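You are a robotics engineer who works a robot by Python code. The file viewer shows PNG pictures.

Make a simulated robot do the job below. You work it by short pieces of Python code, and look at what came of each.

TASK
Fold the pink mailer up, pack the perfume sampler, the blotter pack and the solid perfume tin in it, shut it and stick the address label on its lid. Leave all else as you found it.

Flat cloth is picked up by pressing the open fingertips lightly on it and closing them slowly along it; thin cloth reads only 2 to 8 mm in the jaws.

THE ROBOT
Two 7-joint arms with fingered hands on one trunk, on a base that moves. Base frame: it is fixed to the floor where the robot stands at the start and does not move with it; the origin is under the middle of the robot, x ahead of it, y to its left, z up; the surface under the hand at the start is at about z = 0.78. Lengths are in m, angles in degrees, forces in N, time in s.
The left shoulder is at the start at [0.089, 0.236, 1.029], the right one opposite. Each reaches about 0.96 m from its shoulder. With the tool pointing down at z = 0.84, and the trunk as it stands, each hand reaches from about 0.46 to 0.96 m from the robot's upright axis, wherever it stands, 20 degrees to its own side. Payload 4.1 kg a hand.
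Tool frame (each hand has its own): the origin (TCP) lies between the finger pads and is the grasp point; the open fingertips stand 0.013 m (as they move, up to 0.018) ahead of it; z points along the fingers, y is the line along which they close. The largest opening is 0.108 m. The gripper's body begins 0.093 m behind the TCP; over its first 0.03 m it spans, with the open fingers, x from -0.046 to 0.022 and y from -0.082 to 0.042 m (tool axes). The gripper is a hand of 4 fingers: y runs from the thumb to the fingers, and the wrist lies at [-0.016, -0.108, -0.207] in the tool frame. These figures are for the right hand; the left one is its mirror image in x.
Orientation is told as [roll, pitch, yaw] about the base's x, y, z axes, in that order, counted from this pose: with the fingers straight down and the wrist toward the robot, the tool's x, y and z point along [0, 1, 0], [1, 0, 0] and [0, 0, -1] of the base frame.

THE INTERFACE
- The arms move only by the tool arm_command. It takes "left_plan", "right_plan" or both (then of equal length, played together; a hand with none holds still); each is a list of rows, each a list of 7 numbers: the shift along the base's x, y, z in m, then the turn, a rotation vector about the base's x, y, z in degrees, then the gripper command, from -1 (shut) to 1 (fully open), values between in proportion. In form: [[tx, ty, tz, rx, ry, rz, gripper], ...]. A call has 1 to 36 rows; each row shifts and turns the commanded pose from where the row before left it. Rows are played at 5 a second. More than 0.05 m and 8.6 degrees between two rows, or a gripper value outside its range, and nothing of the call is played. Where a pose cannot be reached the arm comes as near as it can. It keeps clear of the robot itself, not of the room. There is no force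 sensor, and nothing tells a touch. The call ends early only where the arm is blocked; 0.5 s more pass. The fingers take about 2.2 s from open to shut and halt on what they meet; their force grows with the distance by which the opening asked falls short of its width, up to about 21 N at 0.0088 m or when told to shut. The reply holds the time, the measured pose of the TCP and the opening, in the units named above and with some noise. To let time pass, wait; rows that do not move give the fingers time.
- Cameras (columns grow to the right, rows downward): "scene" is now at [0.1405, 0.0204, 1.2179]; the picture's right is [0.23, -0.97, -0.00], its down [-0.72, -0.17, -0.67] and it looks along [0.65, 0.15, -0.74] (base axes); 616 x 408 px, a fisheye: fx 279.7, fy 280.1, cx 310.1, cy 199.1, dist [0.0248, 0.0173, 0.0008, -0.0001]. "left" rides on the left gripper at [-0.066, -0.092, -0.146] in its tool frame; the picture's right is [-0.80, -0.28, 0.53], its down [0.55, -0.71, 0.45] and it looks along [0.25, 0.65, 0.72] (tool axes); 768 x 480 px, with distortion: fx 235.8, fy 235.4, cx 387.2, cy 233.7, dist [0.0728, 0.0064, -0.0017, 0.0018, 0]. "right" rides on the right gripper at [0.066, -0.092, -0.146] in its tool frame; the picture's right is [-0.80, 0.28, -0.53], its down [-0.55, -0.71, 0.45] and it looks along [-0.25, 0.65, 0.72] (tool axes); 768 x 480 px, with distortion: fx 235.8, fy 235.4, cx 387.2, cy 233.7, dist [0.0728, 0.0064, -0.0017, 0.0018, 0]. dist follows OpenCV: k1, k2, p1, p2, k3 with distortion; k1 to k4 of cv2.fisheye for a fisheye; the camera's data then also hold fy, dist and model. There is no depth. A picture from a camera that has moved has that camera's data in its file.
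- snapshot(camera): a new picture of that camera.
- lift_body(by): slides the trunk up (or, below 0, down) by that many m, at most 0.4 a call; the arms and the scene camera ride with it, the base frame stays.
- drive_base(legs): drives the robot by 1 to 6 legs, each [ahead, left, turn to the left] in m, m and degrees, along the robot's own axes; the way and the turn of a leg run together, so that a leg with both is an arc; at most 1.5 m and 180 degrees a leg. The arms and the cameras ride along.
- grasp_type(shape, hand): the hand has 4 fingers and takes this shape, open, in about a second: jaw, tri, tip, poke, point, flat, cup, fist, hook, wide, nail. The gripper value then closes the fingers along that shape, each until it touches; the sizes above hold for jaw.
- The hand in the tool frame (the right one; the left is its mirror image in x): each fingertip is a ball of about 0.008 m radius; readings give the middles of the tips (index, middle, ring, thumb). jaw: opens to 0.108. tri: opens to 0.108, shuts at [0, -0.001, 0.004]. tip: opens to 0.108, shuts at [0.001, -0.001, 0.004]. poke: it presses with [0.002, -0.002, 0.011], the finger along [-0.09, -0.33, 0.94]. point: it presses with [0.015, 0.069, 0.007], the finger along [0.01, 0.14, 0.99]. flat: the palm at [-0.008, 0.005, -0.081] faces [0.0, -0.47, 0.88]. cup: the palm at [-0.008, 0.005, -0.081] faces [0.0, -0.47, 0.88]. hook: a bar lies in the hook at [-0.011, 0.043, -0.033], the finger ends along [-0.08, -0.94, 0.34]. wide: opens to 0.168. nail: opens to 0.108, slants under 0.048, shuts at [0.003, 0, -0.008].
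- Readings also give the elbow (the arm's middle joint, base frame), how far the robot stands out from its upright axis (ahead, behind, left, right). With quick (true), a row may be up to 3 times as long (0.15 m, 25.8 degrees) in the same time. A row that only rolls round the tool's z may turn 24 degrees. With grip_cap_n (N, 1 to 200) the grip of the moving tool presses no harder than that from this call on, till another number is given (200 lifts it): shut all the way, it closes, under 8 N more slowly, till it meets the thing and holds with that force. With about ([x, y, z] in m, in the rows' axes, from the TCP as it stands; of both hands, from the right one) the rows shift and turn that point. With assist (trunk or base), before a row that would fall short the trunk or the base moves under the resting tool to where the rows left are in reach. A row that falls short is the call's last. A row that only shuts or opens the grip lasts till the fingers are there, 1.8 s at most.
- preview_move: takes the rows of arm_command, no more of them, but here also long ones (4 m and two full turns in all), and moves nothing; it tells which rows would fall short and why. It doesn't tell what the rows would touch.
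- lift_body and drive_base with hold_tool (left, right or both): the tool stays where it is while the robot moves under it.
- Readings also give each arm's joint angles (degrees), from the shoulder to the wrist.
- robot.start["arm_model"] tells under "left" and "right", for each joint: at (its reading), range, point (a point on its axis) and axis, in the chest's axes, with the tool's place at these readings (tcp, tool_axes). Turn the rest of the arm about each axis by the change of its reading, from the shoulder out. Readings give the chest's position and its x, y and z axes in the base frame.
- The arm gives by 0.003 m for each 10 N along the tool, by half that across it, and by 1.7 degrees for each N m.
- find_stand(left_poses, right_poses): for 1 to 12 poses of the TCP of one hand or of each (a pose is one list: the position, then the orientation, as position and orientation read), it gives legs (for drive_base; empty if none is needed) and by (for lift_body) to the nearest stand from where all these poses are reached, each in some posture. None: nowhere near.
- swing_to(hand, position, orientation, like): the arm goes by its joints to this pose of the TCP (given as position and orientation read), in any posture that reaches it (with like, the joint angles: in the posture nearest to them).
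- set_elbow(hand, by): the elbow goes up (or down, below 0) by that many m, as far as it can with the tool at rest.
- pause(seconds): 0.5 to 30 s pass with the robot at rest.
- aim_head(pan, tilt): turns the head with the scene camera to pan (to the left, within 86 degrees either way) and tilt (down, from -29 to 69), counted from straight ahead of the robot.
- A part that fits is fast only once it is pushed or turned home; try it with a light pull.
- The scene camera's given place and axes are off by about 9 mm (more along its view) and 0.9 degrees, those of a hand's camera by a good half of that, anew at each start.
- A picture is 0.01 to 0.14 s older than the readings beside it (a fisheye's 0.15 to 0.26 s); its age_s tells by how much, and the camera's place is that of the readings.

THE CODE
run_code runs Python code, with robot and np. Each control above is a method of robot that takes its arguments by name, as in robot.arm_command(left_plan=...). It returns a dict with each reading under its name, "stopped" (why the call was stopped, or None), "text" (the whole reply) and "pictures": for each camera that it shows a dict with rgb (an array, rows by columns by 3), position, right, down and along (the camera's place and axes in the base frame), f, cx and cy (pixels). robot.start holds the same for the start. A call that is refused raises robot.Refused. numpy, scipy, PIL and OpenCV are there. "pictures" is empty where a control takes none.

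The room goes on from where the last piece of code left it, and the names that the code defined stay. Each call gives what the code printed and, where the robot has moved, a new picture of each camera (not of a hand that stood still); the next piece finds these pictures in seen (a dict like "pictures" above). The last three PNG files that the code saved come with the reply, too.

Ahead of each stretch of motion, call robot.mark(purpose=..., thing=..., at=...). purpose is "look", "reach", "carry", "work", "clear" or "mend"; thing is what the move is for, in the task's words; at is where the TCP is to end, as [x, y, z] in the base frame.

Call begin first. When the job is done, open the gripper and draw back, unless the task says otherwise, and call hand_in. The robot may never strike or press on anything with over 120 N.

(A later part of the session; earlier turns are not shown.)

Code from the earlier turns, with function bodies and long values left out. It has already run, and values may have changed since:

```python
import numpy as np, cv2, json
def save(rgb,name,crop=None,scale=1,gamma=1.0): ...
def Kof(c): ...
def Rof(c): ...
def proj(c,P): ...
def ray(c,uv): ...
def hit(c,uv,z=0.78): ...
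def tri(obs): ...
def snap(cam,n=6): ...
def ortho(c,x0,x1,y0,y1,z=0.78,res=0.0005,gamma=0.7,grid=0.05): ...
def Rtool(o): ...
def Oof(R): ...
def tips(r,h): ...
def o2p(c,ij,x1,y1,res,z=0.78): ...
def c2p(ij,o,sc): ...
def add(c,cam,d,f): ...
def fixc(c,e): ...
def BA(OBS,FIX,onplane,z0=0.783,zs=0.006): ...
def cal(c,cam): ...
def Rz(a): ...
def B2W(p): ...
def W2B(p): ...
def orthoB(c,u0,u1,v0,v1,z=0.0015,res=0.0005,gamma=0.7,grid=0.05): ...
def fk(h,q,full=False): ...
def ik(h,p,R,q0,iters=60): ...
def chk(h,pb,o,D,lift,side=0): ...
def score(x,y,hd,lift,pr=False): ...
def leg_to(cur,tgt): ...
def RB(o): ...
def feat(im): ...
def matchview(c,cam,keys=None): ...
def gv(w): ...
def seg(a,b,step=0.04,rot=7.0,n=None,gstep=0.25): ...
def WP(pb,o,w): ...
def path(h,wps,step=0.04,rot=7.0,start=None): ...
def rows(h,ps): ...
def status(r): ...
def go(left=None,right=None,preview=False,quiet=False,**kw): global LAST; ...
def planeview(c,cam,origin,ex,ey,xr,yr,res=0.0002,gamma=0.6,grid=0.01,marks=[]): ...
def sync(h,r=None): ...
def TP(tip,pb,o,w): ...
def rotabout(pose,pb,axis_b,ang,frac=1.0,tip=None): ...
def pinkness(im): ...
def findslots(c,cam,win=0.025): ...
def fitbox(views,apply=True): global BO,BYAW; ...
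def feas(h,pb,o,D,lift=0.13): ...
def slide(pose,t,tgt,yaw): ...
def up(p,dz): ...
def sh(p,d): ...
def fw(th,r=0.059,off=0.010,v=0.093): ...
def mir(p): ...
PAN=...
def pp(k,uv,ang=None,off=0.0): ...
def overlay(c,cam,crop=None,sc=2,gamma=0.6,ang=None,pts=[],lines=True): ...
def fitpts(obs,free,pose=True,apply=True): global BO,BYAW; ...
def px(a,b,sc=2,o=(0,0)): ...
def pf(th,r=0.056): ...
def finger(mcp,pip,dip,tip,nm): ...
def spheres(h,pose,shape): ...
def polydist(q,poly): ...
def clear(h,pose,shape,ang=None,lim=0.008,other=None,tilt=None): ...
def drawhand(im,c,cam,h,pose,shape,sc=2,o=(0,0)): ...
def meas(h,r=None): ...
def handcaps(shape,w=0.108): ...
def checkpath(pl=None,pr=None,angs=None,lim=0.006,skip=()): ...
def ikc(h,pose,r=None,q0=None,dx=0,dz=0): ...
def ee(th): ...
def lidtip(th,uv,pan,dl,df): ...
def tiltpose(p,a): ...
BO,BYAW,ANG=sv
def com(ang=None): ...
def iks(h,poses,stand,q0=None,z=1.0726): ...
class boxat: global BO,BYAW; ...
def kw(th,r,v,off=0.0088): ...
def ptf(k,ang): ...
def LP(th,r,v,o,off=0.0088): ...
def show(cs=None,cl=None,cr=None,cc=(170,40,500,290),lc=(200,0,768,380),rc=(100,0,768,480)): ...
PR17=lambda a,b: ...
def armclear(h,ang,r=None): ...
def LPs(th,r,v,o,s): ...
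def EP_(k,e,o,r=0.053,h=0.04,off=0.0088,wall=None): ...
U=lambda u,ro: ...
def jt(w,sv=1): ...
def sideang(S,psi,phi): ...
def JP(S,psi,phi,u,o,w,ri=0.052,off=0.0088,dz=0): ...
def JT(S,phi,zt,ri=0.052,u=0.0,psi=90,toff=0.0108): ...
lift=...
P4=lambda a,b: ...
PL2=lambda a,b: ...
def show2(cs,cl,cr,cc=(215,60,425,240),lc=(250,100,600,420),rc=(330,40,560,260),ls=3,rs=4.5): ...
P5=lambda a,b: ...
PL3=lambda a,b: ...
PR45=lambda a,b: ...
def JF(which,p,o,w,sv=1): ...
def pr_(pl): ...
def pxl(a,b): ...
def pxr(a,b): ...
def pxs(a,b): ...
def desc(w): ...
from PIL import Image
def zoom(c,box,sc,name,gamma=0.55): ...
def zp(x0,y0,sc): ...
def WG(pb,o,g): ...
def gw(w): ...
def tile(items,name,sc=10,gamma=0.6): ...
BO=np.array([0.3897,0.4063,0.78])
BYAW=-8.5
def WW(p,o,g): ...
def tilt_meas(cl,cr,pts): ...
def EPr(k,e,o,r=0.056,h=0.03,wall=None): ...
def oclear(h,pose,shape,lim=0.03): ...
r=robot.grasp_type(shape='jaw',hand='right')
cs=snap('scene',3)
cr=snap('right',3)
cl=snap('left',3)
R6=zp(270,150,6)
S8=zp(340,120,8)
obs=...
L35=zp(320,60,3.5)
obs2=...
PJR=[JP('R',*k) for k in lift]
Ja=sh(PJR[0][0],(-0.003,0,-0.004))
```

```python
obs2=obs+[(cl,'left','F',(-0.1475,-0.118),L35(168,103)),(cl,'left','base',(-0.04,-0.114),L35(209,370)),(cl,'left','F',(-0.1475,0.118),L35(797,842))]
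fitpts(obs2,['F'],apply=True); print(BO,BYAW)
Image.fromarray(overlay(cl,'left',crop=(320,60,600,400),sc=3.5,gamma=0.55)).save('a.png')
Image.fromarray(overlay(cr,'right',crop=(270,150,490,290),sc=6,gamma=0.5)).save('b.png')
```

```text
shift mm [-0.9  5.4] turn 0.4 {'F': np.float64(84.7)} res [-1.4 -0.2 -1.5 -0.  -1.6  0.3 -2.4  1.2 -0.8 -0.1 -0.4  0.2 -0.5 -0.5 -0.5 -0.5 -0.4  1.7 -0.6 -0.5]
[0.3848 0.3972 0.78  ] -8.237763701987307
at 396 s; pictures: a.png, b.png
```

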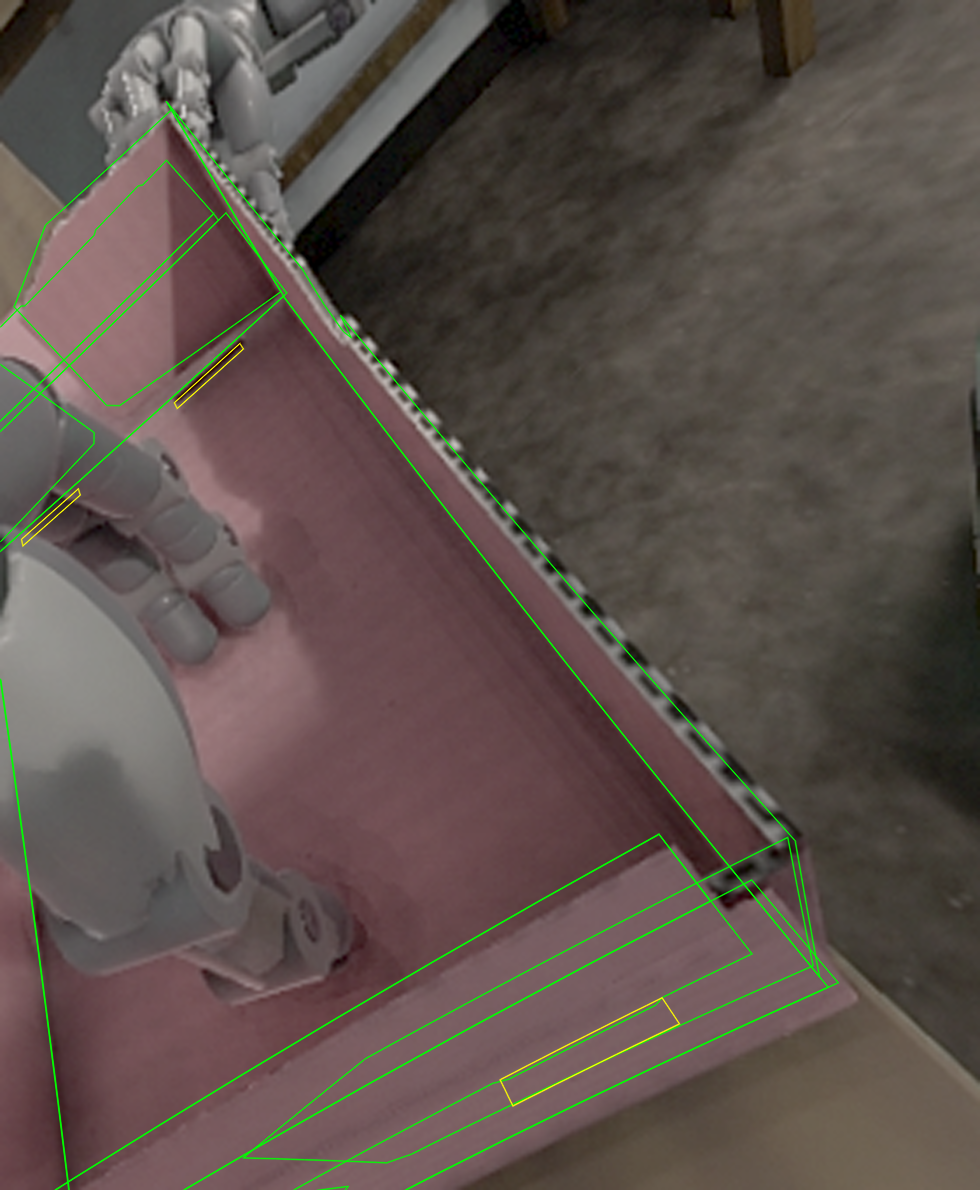

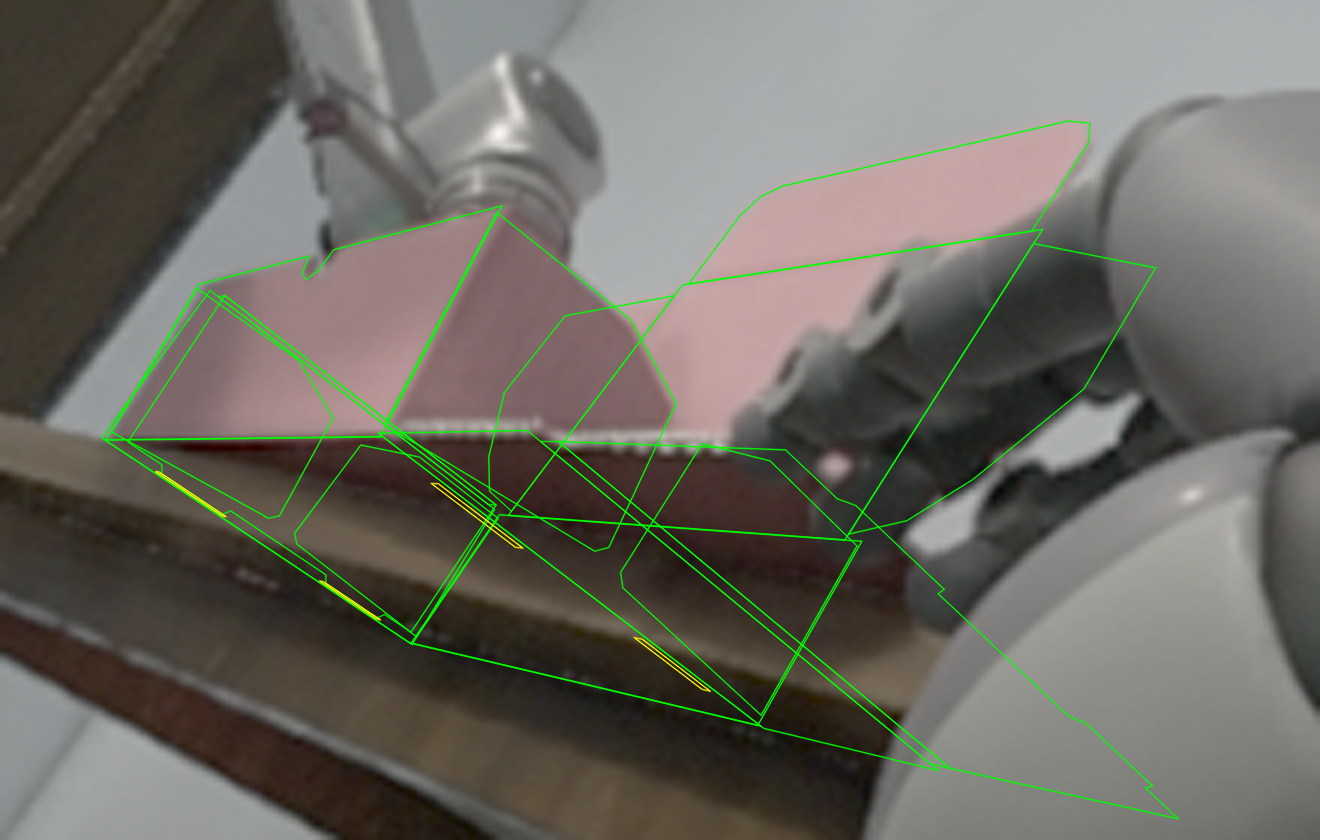

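```python
PJR=[JP('R',*k) for k in lift]
Ja=sh(PJR[0][0],(-0.003,0,-0.003))
rollR=[(48,.052,.056,90),(72,.052,.052,90),(92,.052,.047,88.5),(112,.048,.046,88.5),(130,.044,.046,88.5),(150,.034,.047,88.5),(160,.028,.048,88.5),(170,.022,.049,88.5)]
RJ=[JT('R',a,b,c,u=-0.005,psi=d) for a,b,c,d in rollR]
STN=(-0.2106,0.4425,-0.8)
for k,(p,an,w,pi),s in zip(rollR,RJ,iks('right',[x[0] for x in RJ],STN,q0=[44,69,-68,100,8,46,58])):
    an.update(eKR=90,eFR=90)
    print(k,round(w,4),round(pi),s[:3],clear('right',p,'jaw',an,0.004,other=('left',meas('left'),'jaw')),oclear('right',p,'jaw'))
    print('      holder',{a:b for a,b in clear('left',meas('left'),'jaw',an,0.025).items() if a[:2]=='iR'})
```

```text
(48, 0.052, 0.056, 90) 0.071 -56 (array([ 42,  66, -66, 100,   7,  45,  57]), np.float64(0.0), 44) {'iR:i3': 0, 'iR:m3': 0, 'oR:t2': 1, 'eFR:t2': 4} {}
      holder {}
(72, 0.052, 0.052, 90) 0.0644 -40 (array([ 52,  70, -74, 102,  -5,  37,  70]), np.float64(0.0), 42) {'iR:i3': 0, 'iR:m3': 0, 'oR:t2': 1, 'eFR:t2': 3, 'iR:r3': 4} {}
      holder {}
(92, 0.052, 0.047, 88.5) 0.0558 -29 (array([ 61,  71, -81, 102, -15,  34,  82]), np.float64(0.0), 42) {'iR:i3': 0, 'iR:m3': 0, 'oR:t2': 1, 'iR:r3': 4} {}
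      holder {}
(112, 0.048, 0.046, 88.5) 0.0503 -20 (array([ 69,  70, -88, 101, -27,  33,  96]), np.float64(0.0), 43) {'iR:i3': 0, 'iR:m3': 0, 'oR:t2': 1, 'iR:r3': 3} {}
      holder {}
(130, 0.044, 0.046, 88.5) 0.0436 -11 (array([ 76,  68, -93,  99, -38,  35, 108]), np.float64(0.0), 44) {'iR:i3': 0, 'iR:m3': 0, 'oR:t2': 1, 'iR:r3': 3} {}
      holder {}
(150, 0.034, 0.047, 88.5) 0.0338 -7 (array([ 76,  67, -93,  98, -44,  36, 113]), np.float64(0.0), 45) {'iR:i3': 0, 'iR:m3': 0, 'oR:t2': 1, 'iR:r3': 2, 'eFR:t2': 4} {}
      holder {}
(160, 0.028, 0.048, 88.5) 0.0275 -8 (array([ 74,  67, -91,  98, -45,  37, 113]), np.float64(0.0), 46) {'iR:i3': 0, 'iR:m3': 0, 'oR:t2': 1, 'iR:r3': 1, 'eFR:t2': 4} {}
      holder {}
(170, 0.022, 0.049, 88.5) 0.0202 -10 (array([ 69,  68, -87,  98, -43,  37, 109]), np.float64(0.0), 46) {'iR:i3': 0, 'iR:m3': 0, 'iR:r3': 0, 'oR:t2': 1, 'eFR:t2': 4, 'iR:r2': 4} {}
      holder {}
at 396 s; pictures: none, as the robot has not moved
```

```python
PJ=PJR
pr=path('right',[Ja+[dict(n=2)],PJ[1][0]+[dict(n=2)],PJ[2][0]+[dict(n=3)],PJ[3][0]+[dict(n=2)],PJ[4][0]+[dict(n=2)],PJ[5][0]+[dict(n=2)],PJ[6][0]+[dict(n=3)]])
robot.mark(purpose='work',thing='pink mailer right side wall (raise)',at=pr[-1][0].tolist())
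r=go(None,pr); print(r['right_fingertips'])
ANG.update(oR=84,sR=2,iR=2,eKR=88,eFR=88)
cs=snap('scene',3); cl=snap('left',3); cr=snap('right',3)
show(cs,cl,cr,cc=(220,40,550,290),rc=(0,0,668,480))
```

```text
left B [-0.0122  0.0331  0.015 ] o [  2.7  -0.5 -91.6] err mm [-2.  -1.3  9.5] deg 0.7 w 0.0675 
    idx [-0.0222 -0.0089  0.0113] th [-0.0067  0.0745  0.0112] tool [-0.009, 0.0422, 0.0036] [0.0042, -0.0416, 0.0036] q [ 103   40 -127   92   -5   27   83]
right B [-0.0142 -0.1619  0.1025] o [  0.1 -54.1  88.8] err mm [-0.7 -0.9 -0.1] deg 0.1 w 0.0705 
    idx [-0.0226 -0.1334  0.1349] th [-0.0098 -0.1843  0.0658] tool [0.009, 0.0429, 0.004] [-0.0049, -0.0428, 0.0035] q [  76   77 -114  106   38   57   32]
[[0.009, 0.0429, 0.004], [-0.0093, 0.0417, 0.0039], [-0.0268, 0.0445, 0.0003], [-0.0049, -0.0428, 0.0035]]
at 401 s; pictures: scene, right, a.png, b.png, c.png
```

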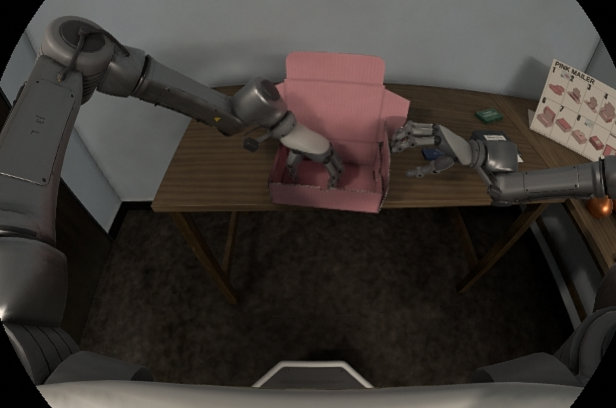

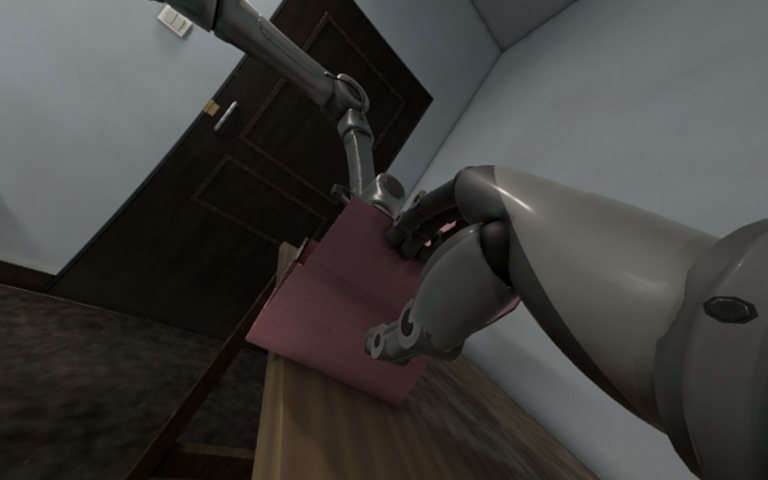

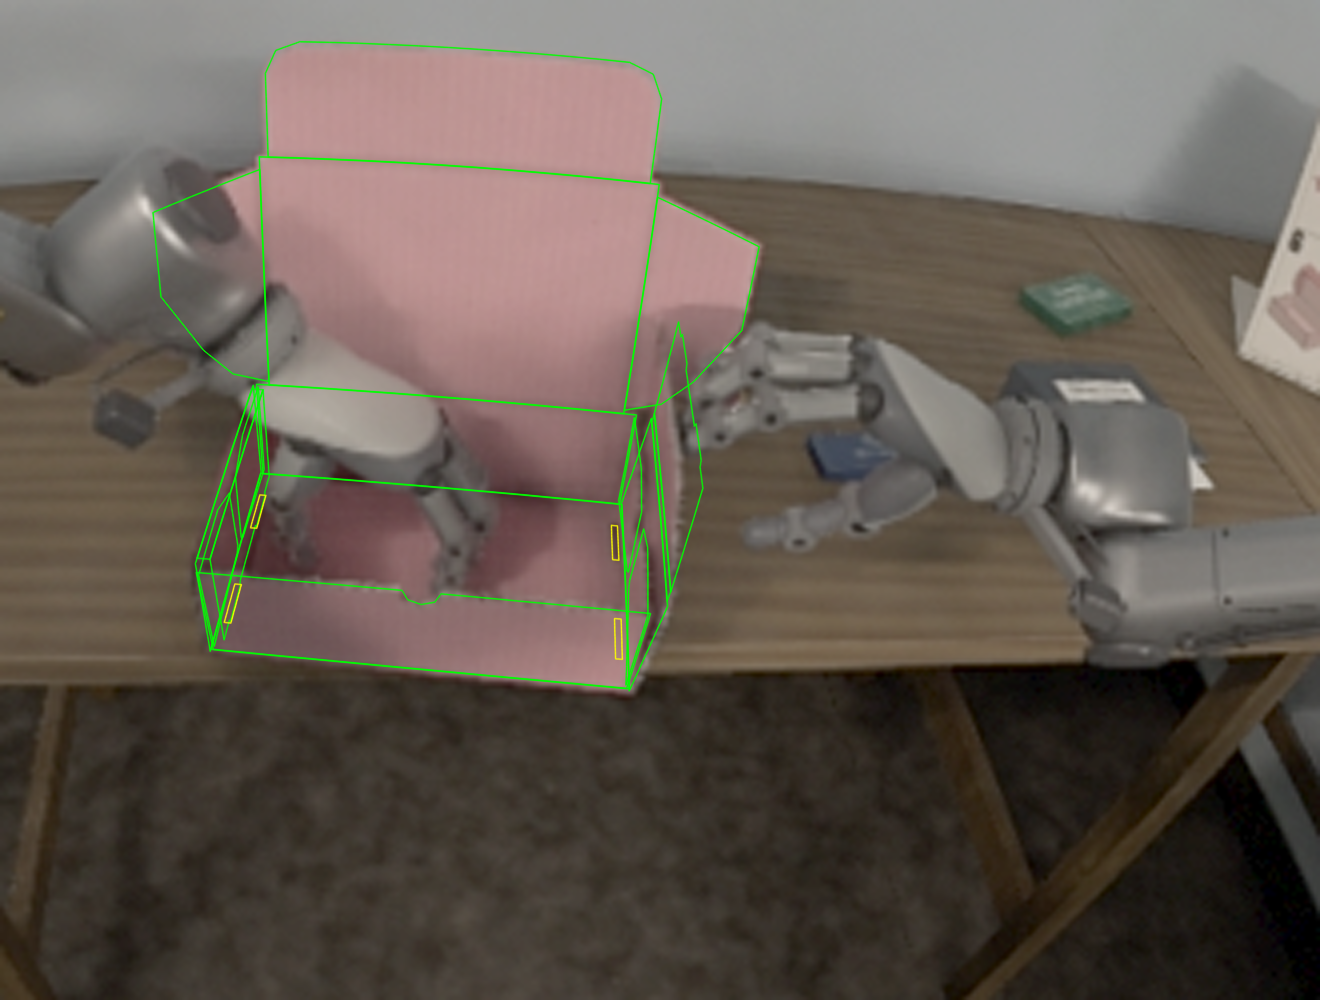

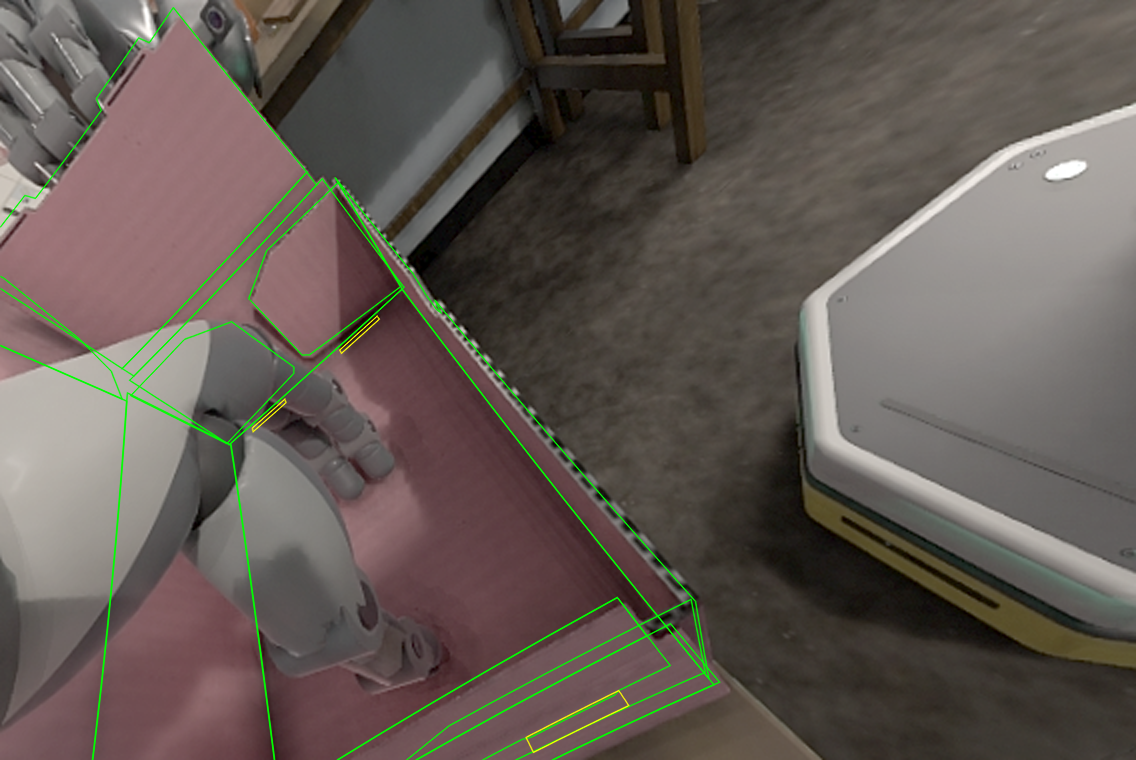

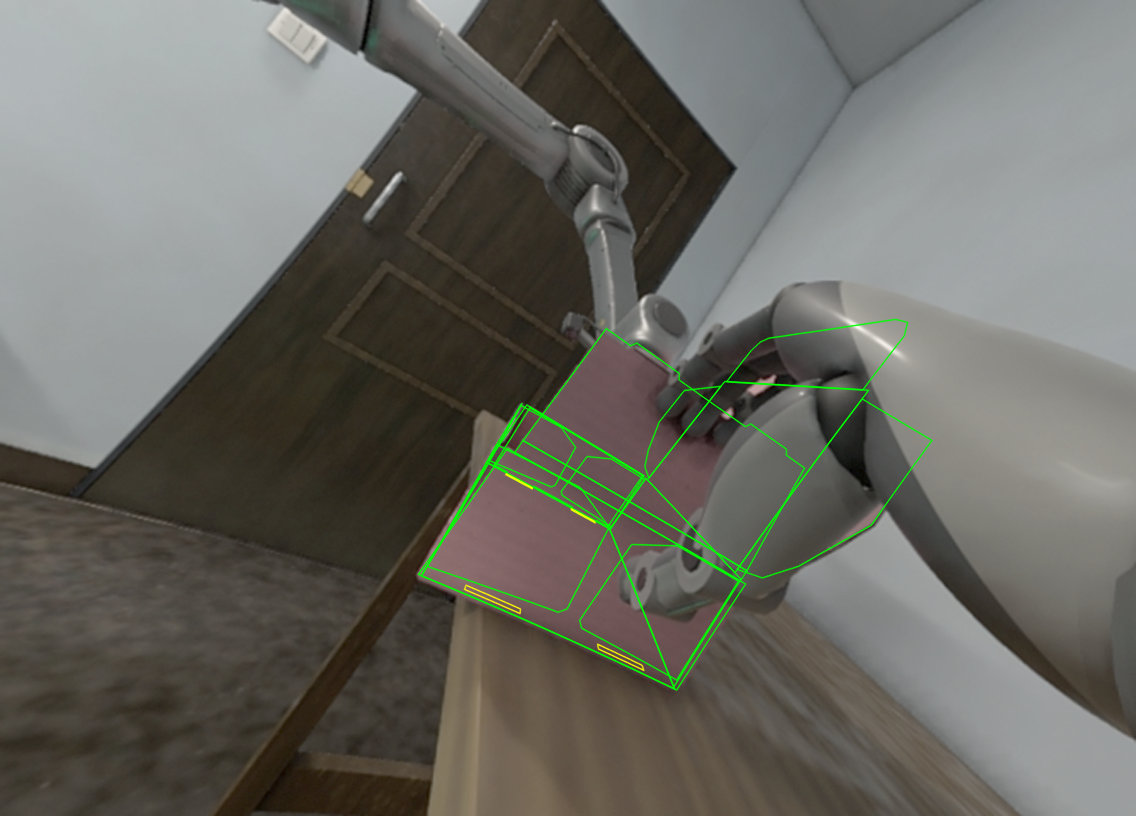

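```python
w1=JP('R',88,4,-0.004,(0,-54,-90),.07,.056)[0]; w2=JP('R',91.5,22,-0.005,(0,-55,-90),.071,.056)[0]
w3=JT('R',48,.052,.056,u=-0.005,psi=89.5)[0]; w4=JT('R',72,.052,.052,u=-0.005,psi=89)[0]; w5=JT('R',92,.052,.047,u=-0.005,psi=88.5)[0]
pr=path('right',[w1+[dict(n=1)],w2+[dict(n=3)],w3+[dict(n=3)],w4+[dict(n=3)],w5+[dict(n=3)]])
robot.mark(purpose='work',thing='pink mailer right side wall (roll over)',at=pr[-1][0].tolist())
r=go(None,pr); print(r['right_fingertips'])
ANG.update(sideang('R',89,90)); ANG.update(eKR=90,eFR=90)
cs=snap('scene',3); cl=snap('left',3); cr=snap('right',3)
show(cs,None,cr,cc=(270,90,490,240),rc=(200,100,600,450)); Image.fromarray(overlay(cl,'left',crop=(220,0,480,260),sc=4.5,gamma=0.5)).save('b.png')
```

```text
left B [-0.0122  0.0332  0.015 ] o [  2.7  -0.5 -91.6] err mm [-2.  -1.2  9.5] deg 0.7 w 0.0675 
    idx [-0.0222 -0.0088  0.0113] th [-0.0067  0.0746  0.0112] tool [-0.009, 0.0422, 0.0036] [0.0042, -0.0416, 0.0036] q [ 102   40 -126   92   -5   27   83]
right B [-0.0158 -0.1033  0.0742] o [  0.3 -29.8  89.8] err mm [-0.8 -1.2  1.8] deg 0.4 w 0.0531 
    idx [-0.0234 -0.073   0.0871] th [-0.0131 -0.1311  0.0547] tool [0.0077, 0.0327, 0.0039] [-0.0028, -0.0338, 0.0031] q [  92   71 -123  111   31   32   42]
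[[0.0077, 0.0327, 0.0039], [-0.0096, 0.0363, 0.0034], [-0.0274, 0.0286, 0.0008], [-0.0028, -0.0338, 0.0031]]
at 404 s; pictures: scene, right, a.png, c.png, b.png
```

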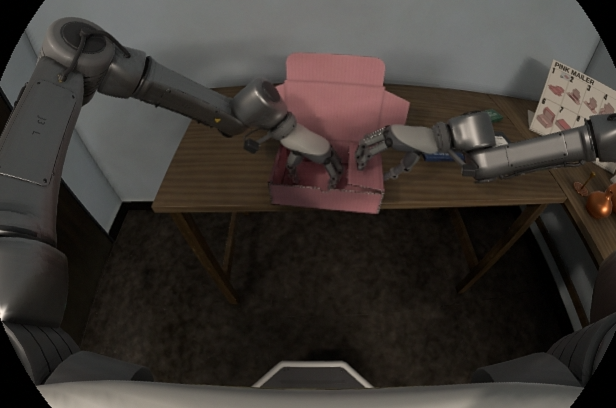

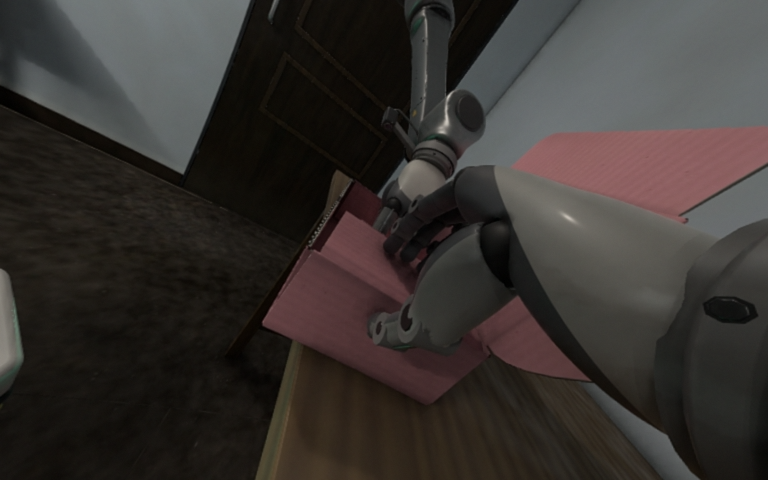

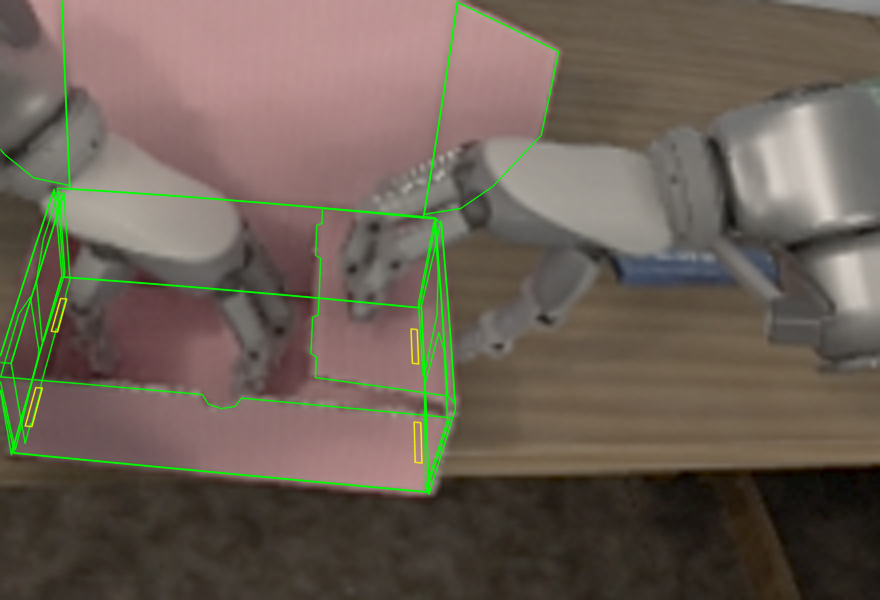

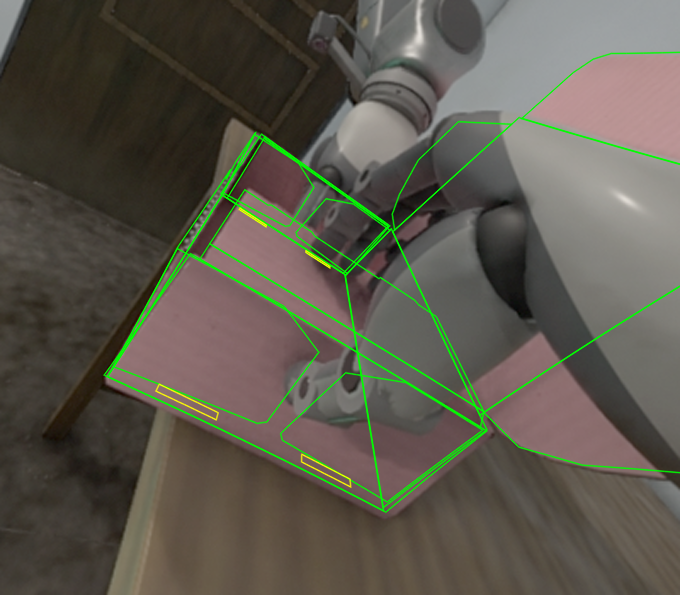

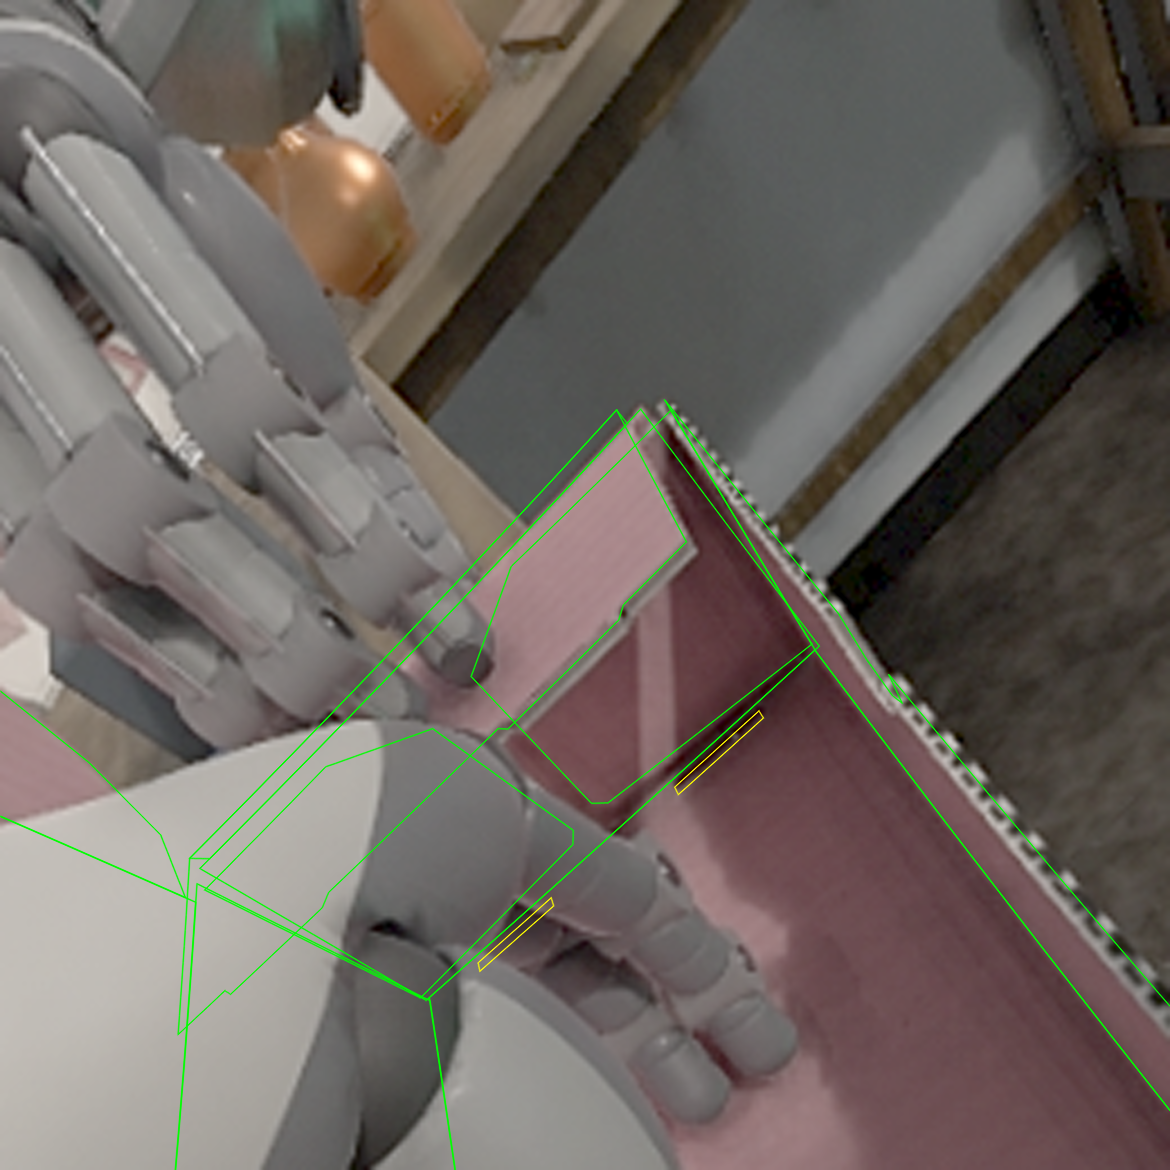

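```python
zoom(cl,(320,70,440,210),8,'a.png',gamma=0.45)
zoom(cr,(250,190,420,360),6,'b.png',gamma=0.45)
zoom(cs,(330,120,420,220),10,'c.png',gamma=0.6)
```

```text
at 404 s; pictures: a.png, b.png, c.png
```

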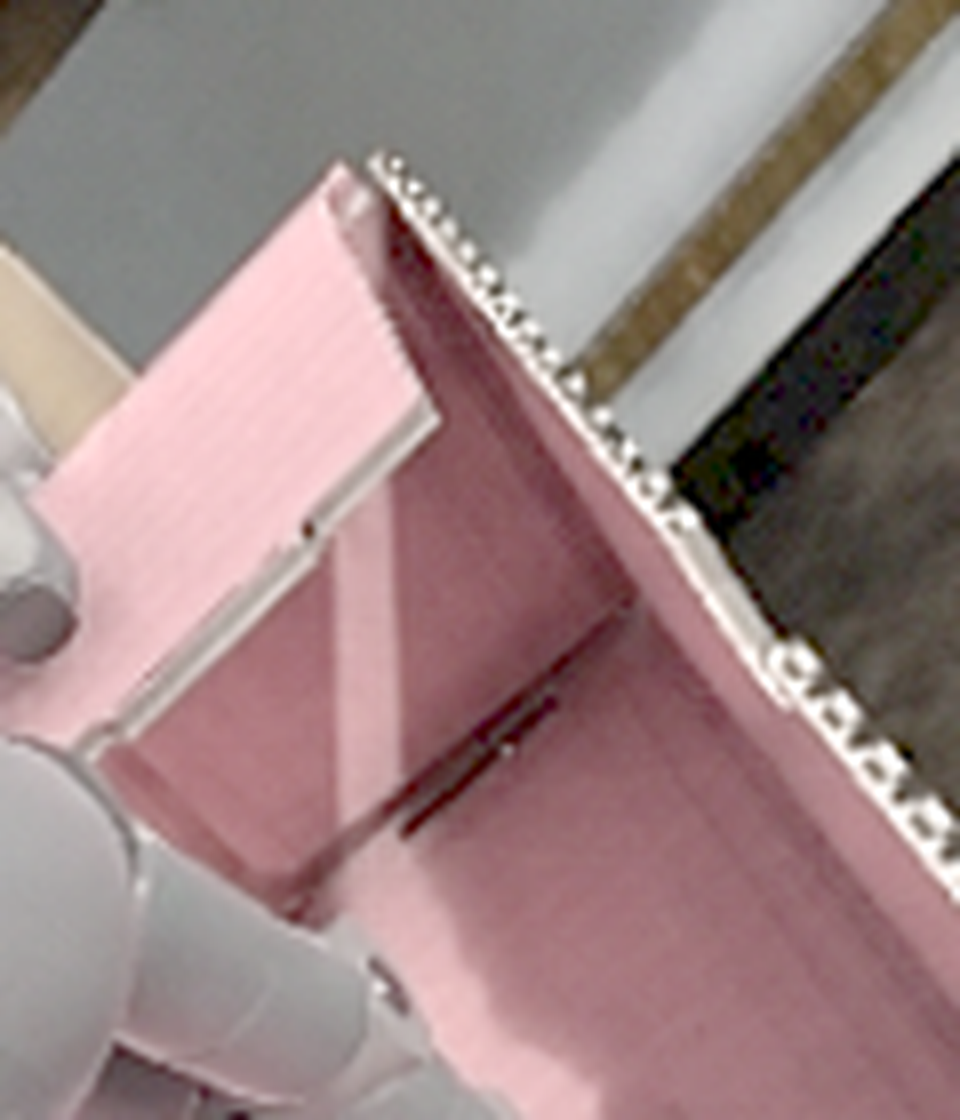

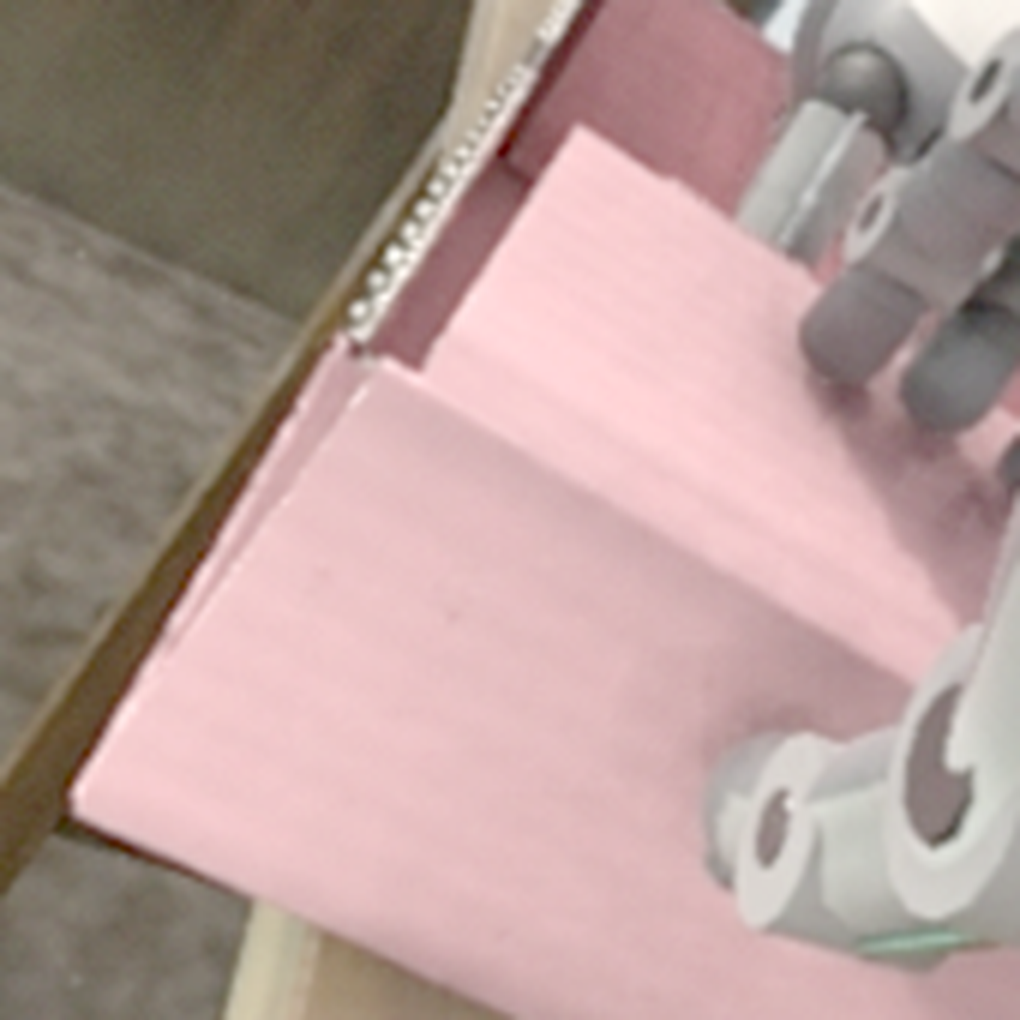

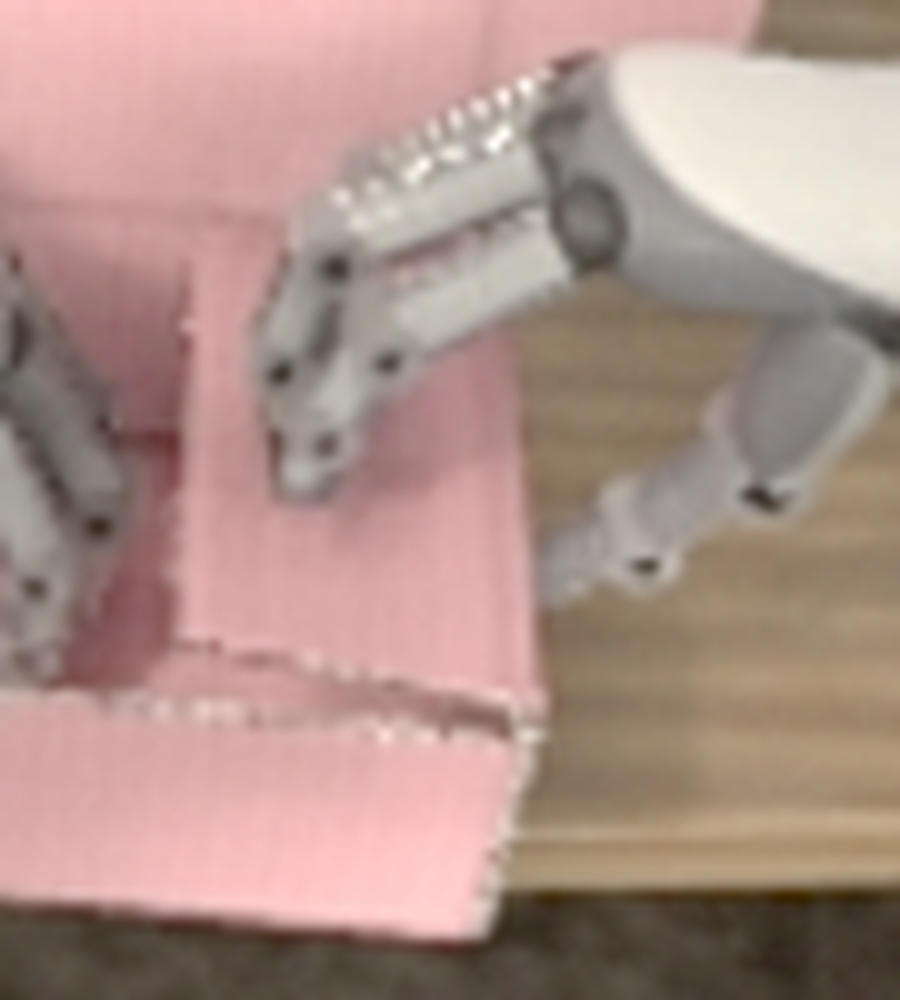

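```python
ks=[JT('R',a,b,c,u=-0.005,psi=88.5)[0]+[dict(n=3)] for a,b,c in [(112,.048,.046),(130,.044,.046),(146,.036,.047)]]
pr=path('right',ks)
robot.mark(purpose='work',thing='pink mailer right side wall (roll over)',at=pr[-1][0].tolist())
r=go(None,pr); print(r['right_fingertips']); print(W2B(tips(r,'right')))
ANG.update(sideang('R',89,144))
cs=snap('scene',3); cl=snap('left',3); cr=snap('right',3)
show(cs,None,None,cc=(270,90,490,240)); Image.fromarray(overlay(cl,'left',crop=(220,0,480,260),sc=4.5,gamma=0.5)).save('b.png'); zoom(cr,(230,190,440,380),5,'c.png',gamma=0.45)
```

```text
left B [-0.0122  0.0335  0.015 ] o [  2.7  -0.5 -91.6] err mm [-2.  -0.9  9.5] deg 0.7 w 0.0675 
    idx [-0.0221 -0.0085  0.0113] th [-0.0067  0.0749  0.0112] tool [-0.009, 0.0422, 0.0036] [0.0042, -0.0416, 0.0036] q [ 103   40 -127   92   -5   27   83]
right B [-0.016  -0.1059  0.0446] o [ 0.3 -7.9 89.8] err mm [-1.   0.3  2. ] deg 0.4 w 0.0354 
    idx [-0.0244 -0.0816  0.044 ] th [-0.0153 -0.1285  0.0391] tool [0.0084, 0.024, 0.004] [-0.0008, -0.0231, 0.0023] q [ 108   61 -140  111   22   22   57]
[[0.0084, 0.024, 0.004], [-0.0098, 0.0258, 0.0045], [-0.0274, 0.023, 0.0001], [-0.0008, -0.0231, 0.0023]]
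[[-0.0244 -0.0816  0.044 ]
 [-0.0062 -0.0798  0.0436]
 [ 0.0114 -0.0832  0.0475]
 [-0.0153 -0.1285  0.0391]]
at 406 s; pictures: scene, right, a.png, b.png, c.png
```

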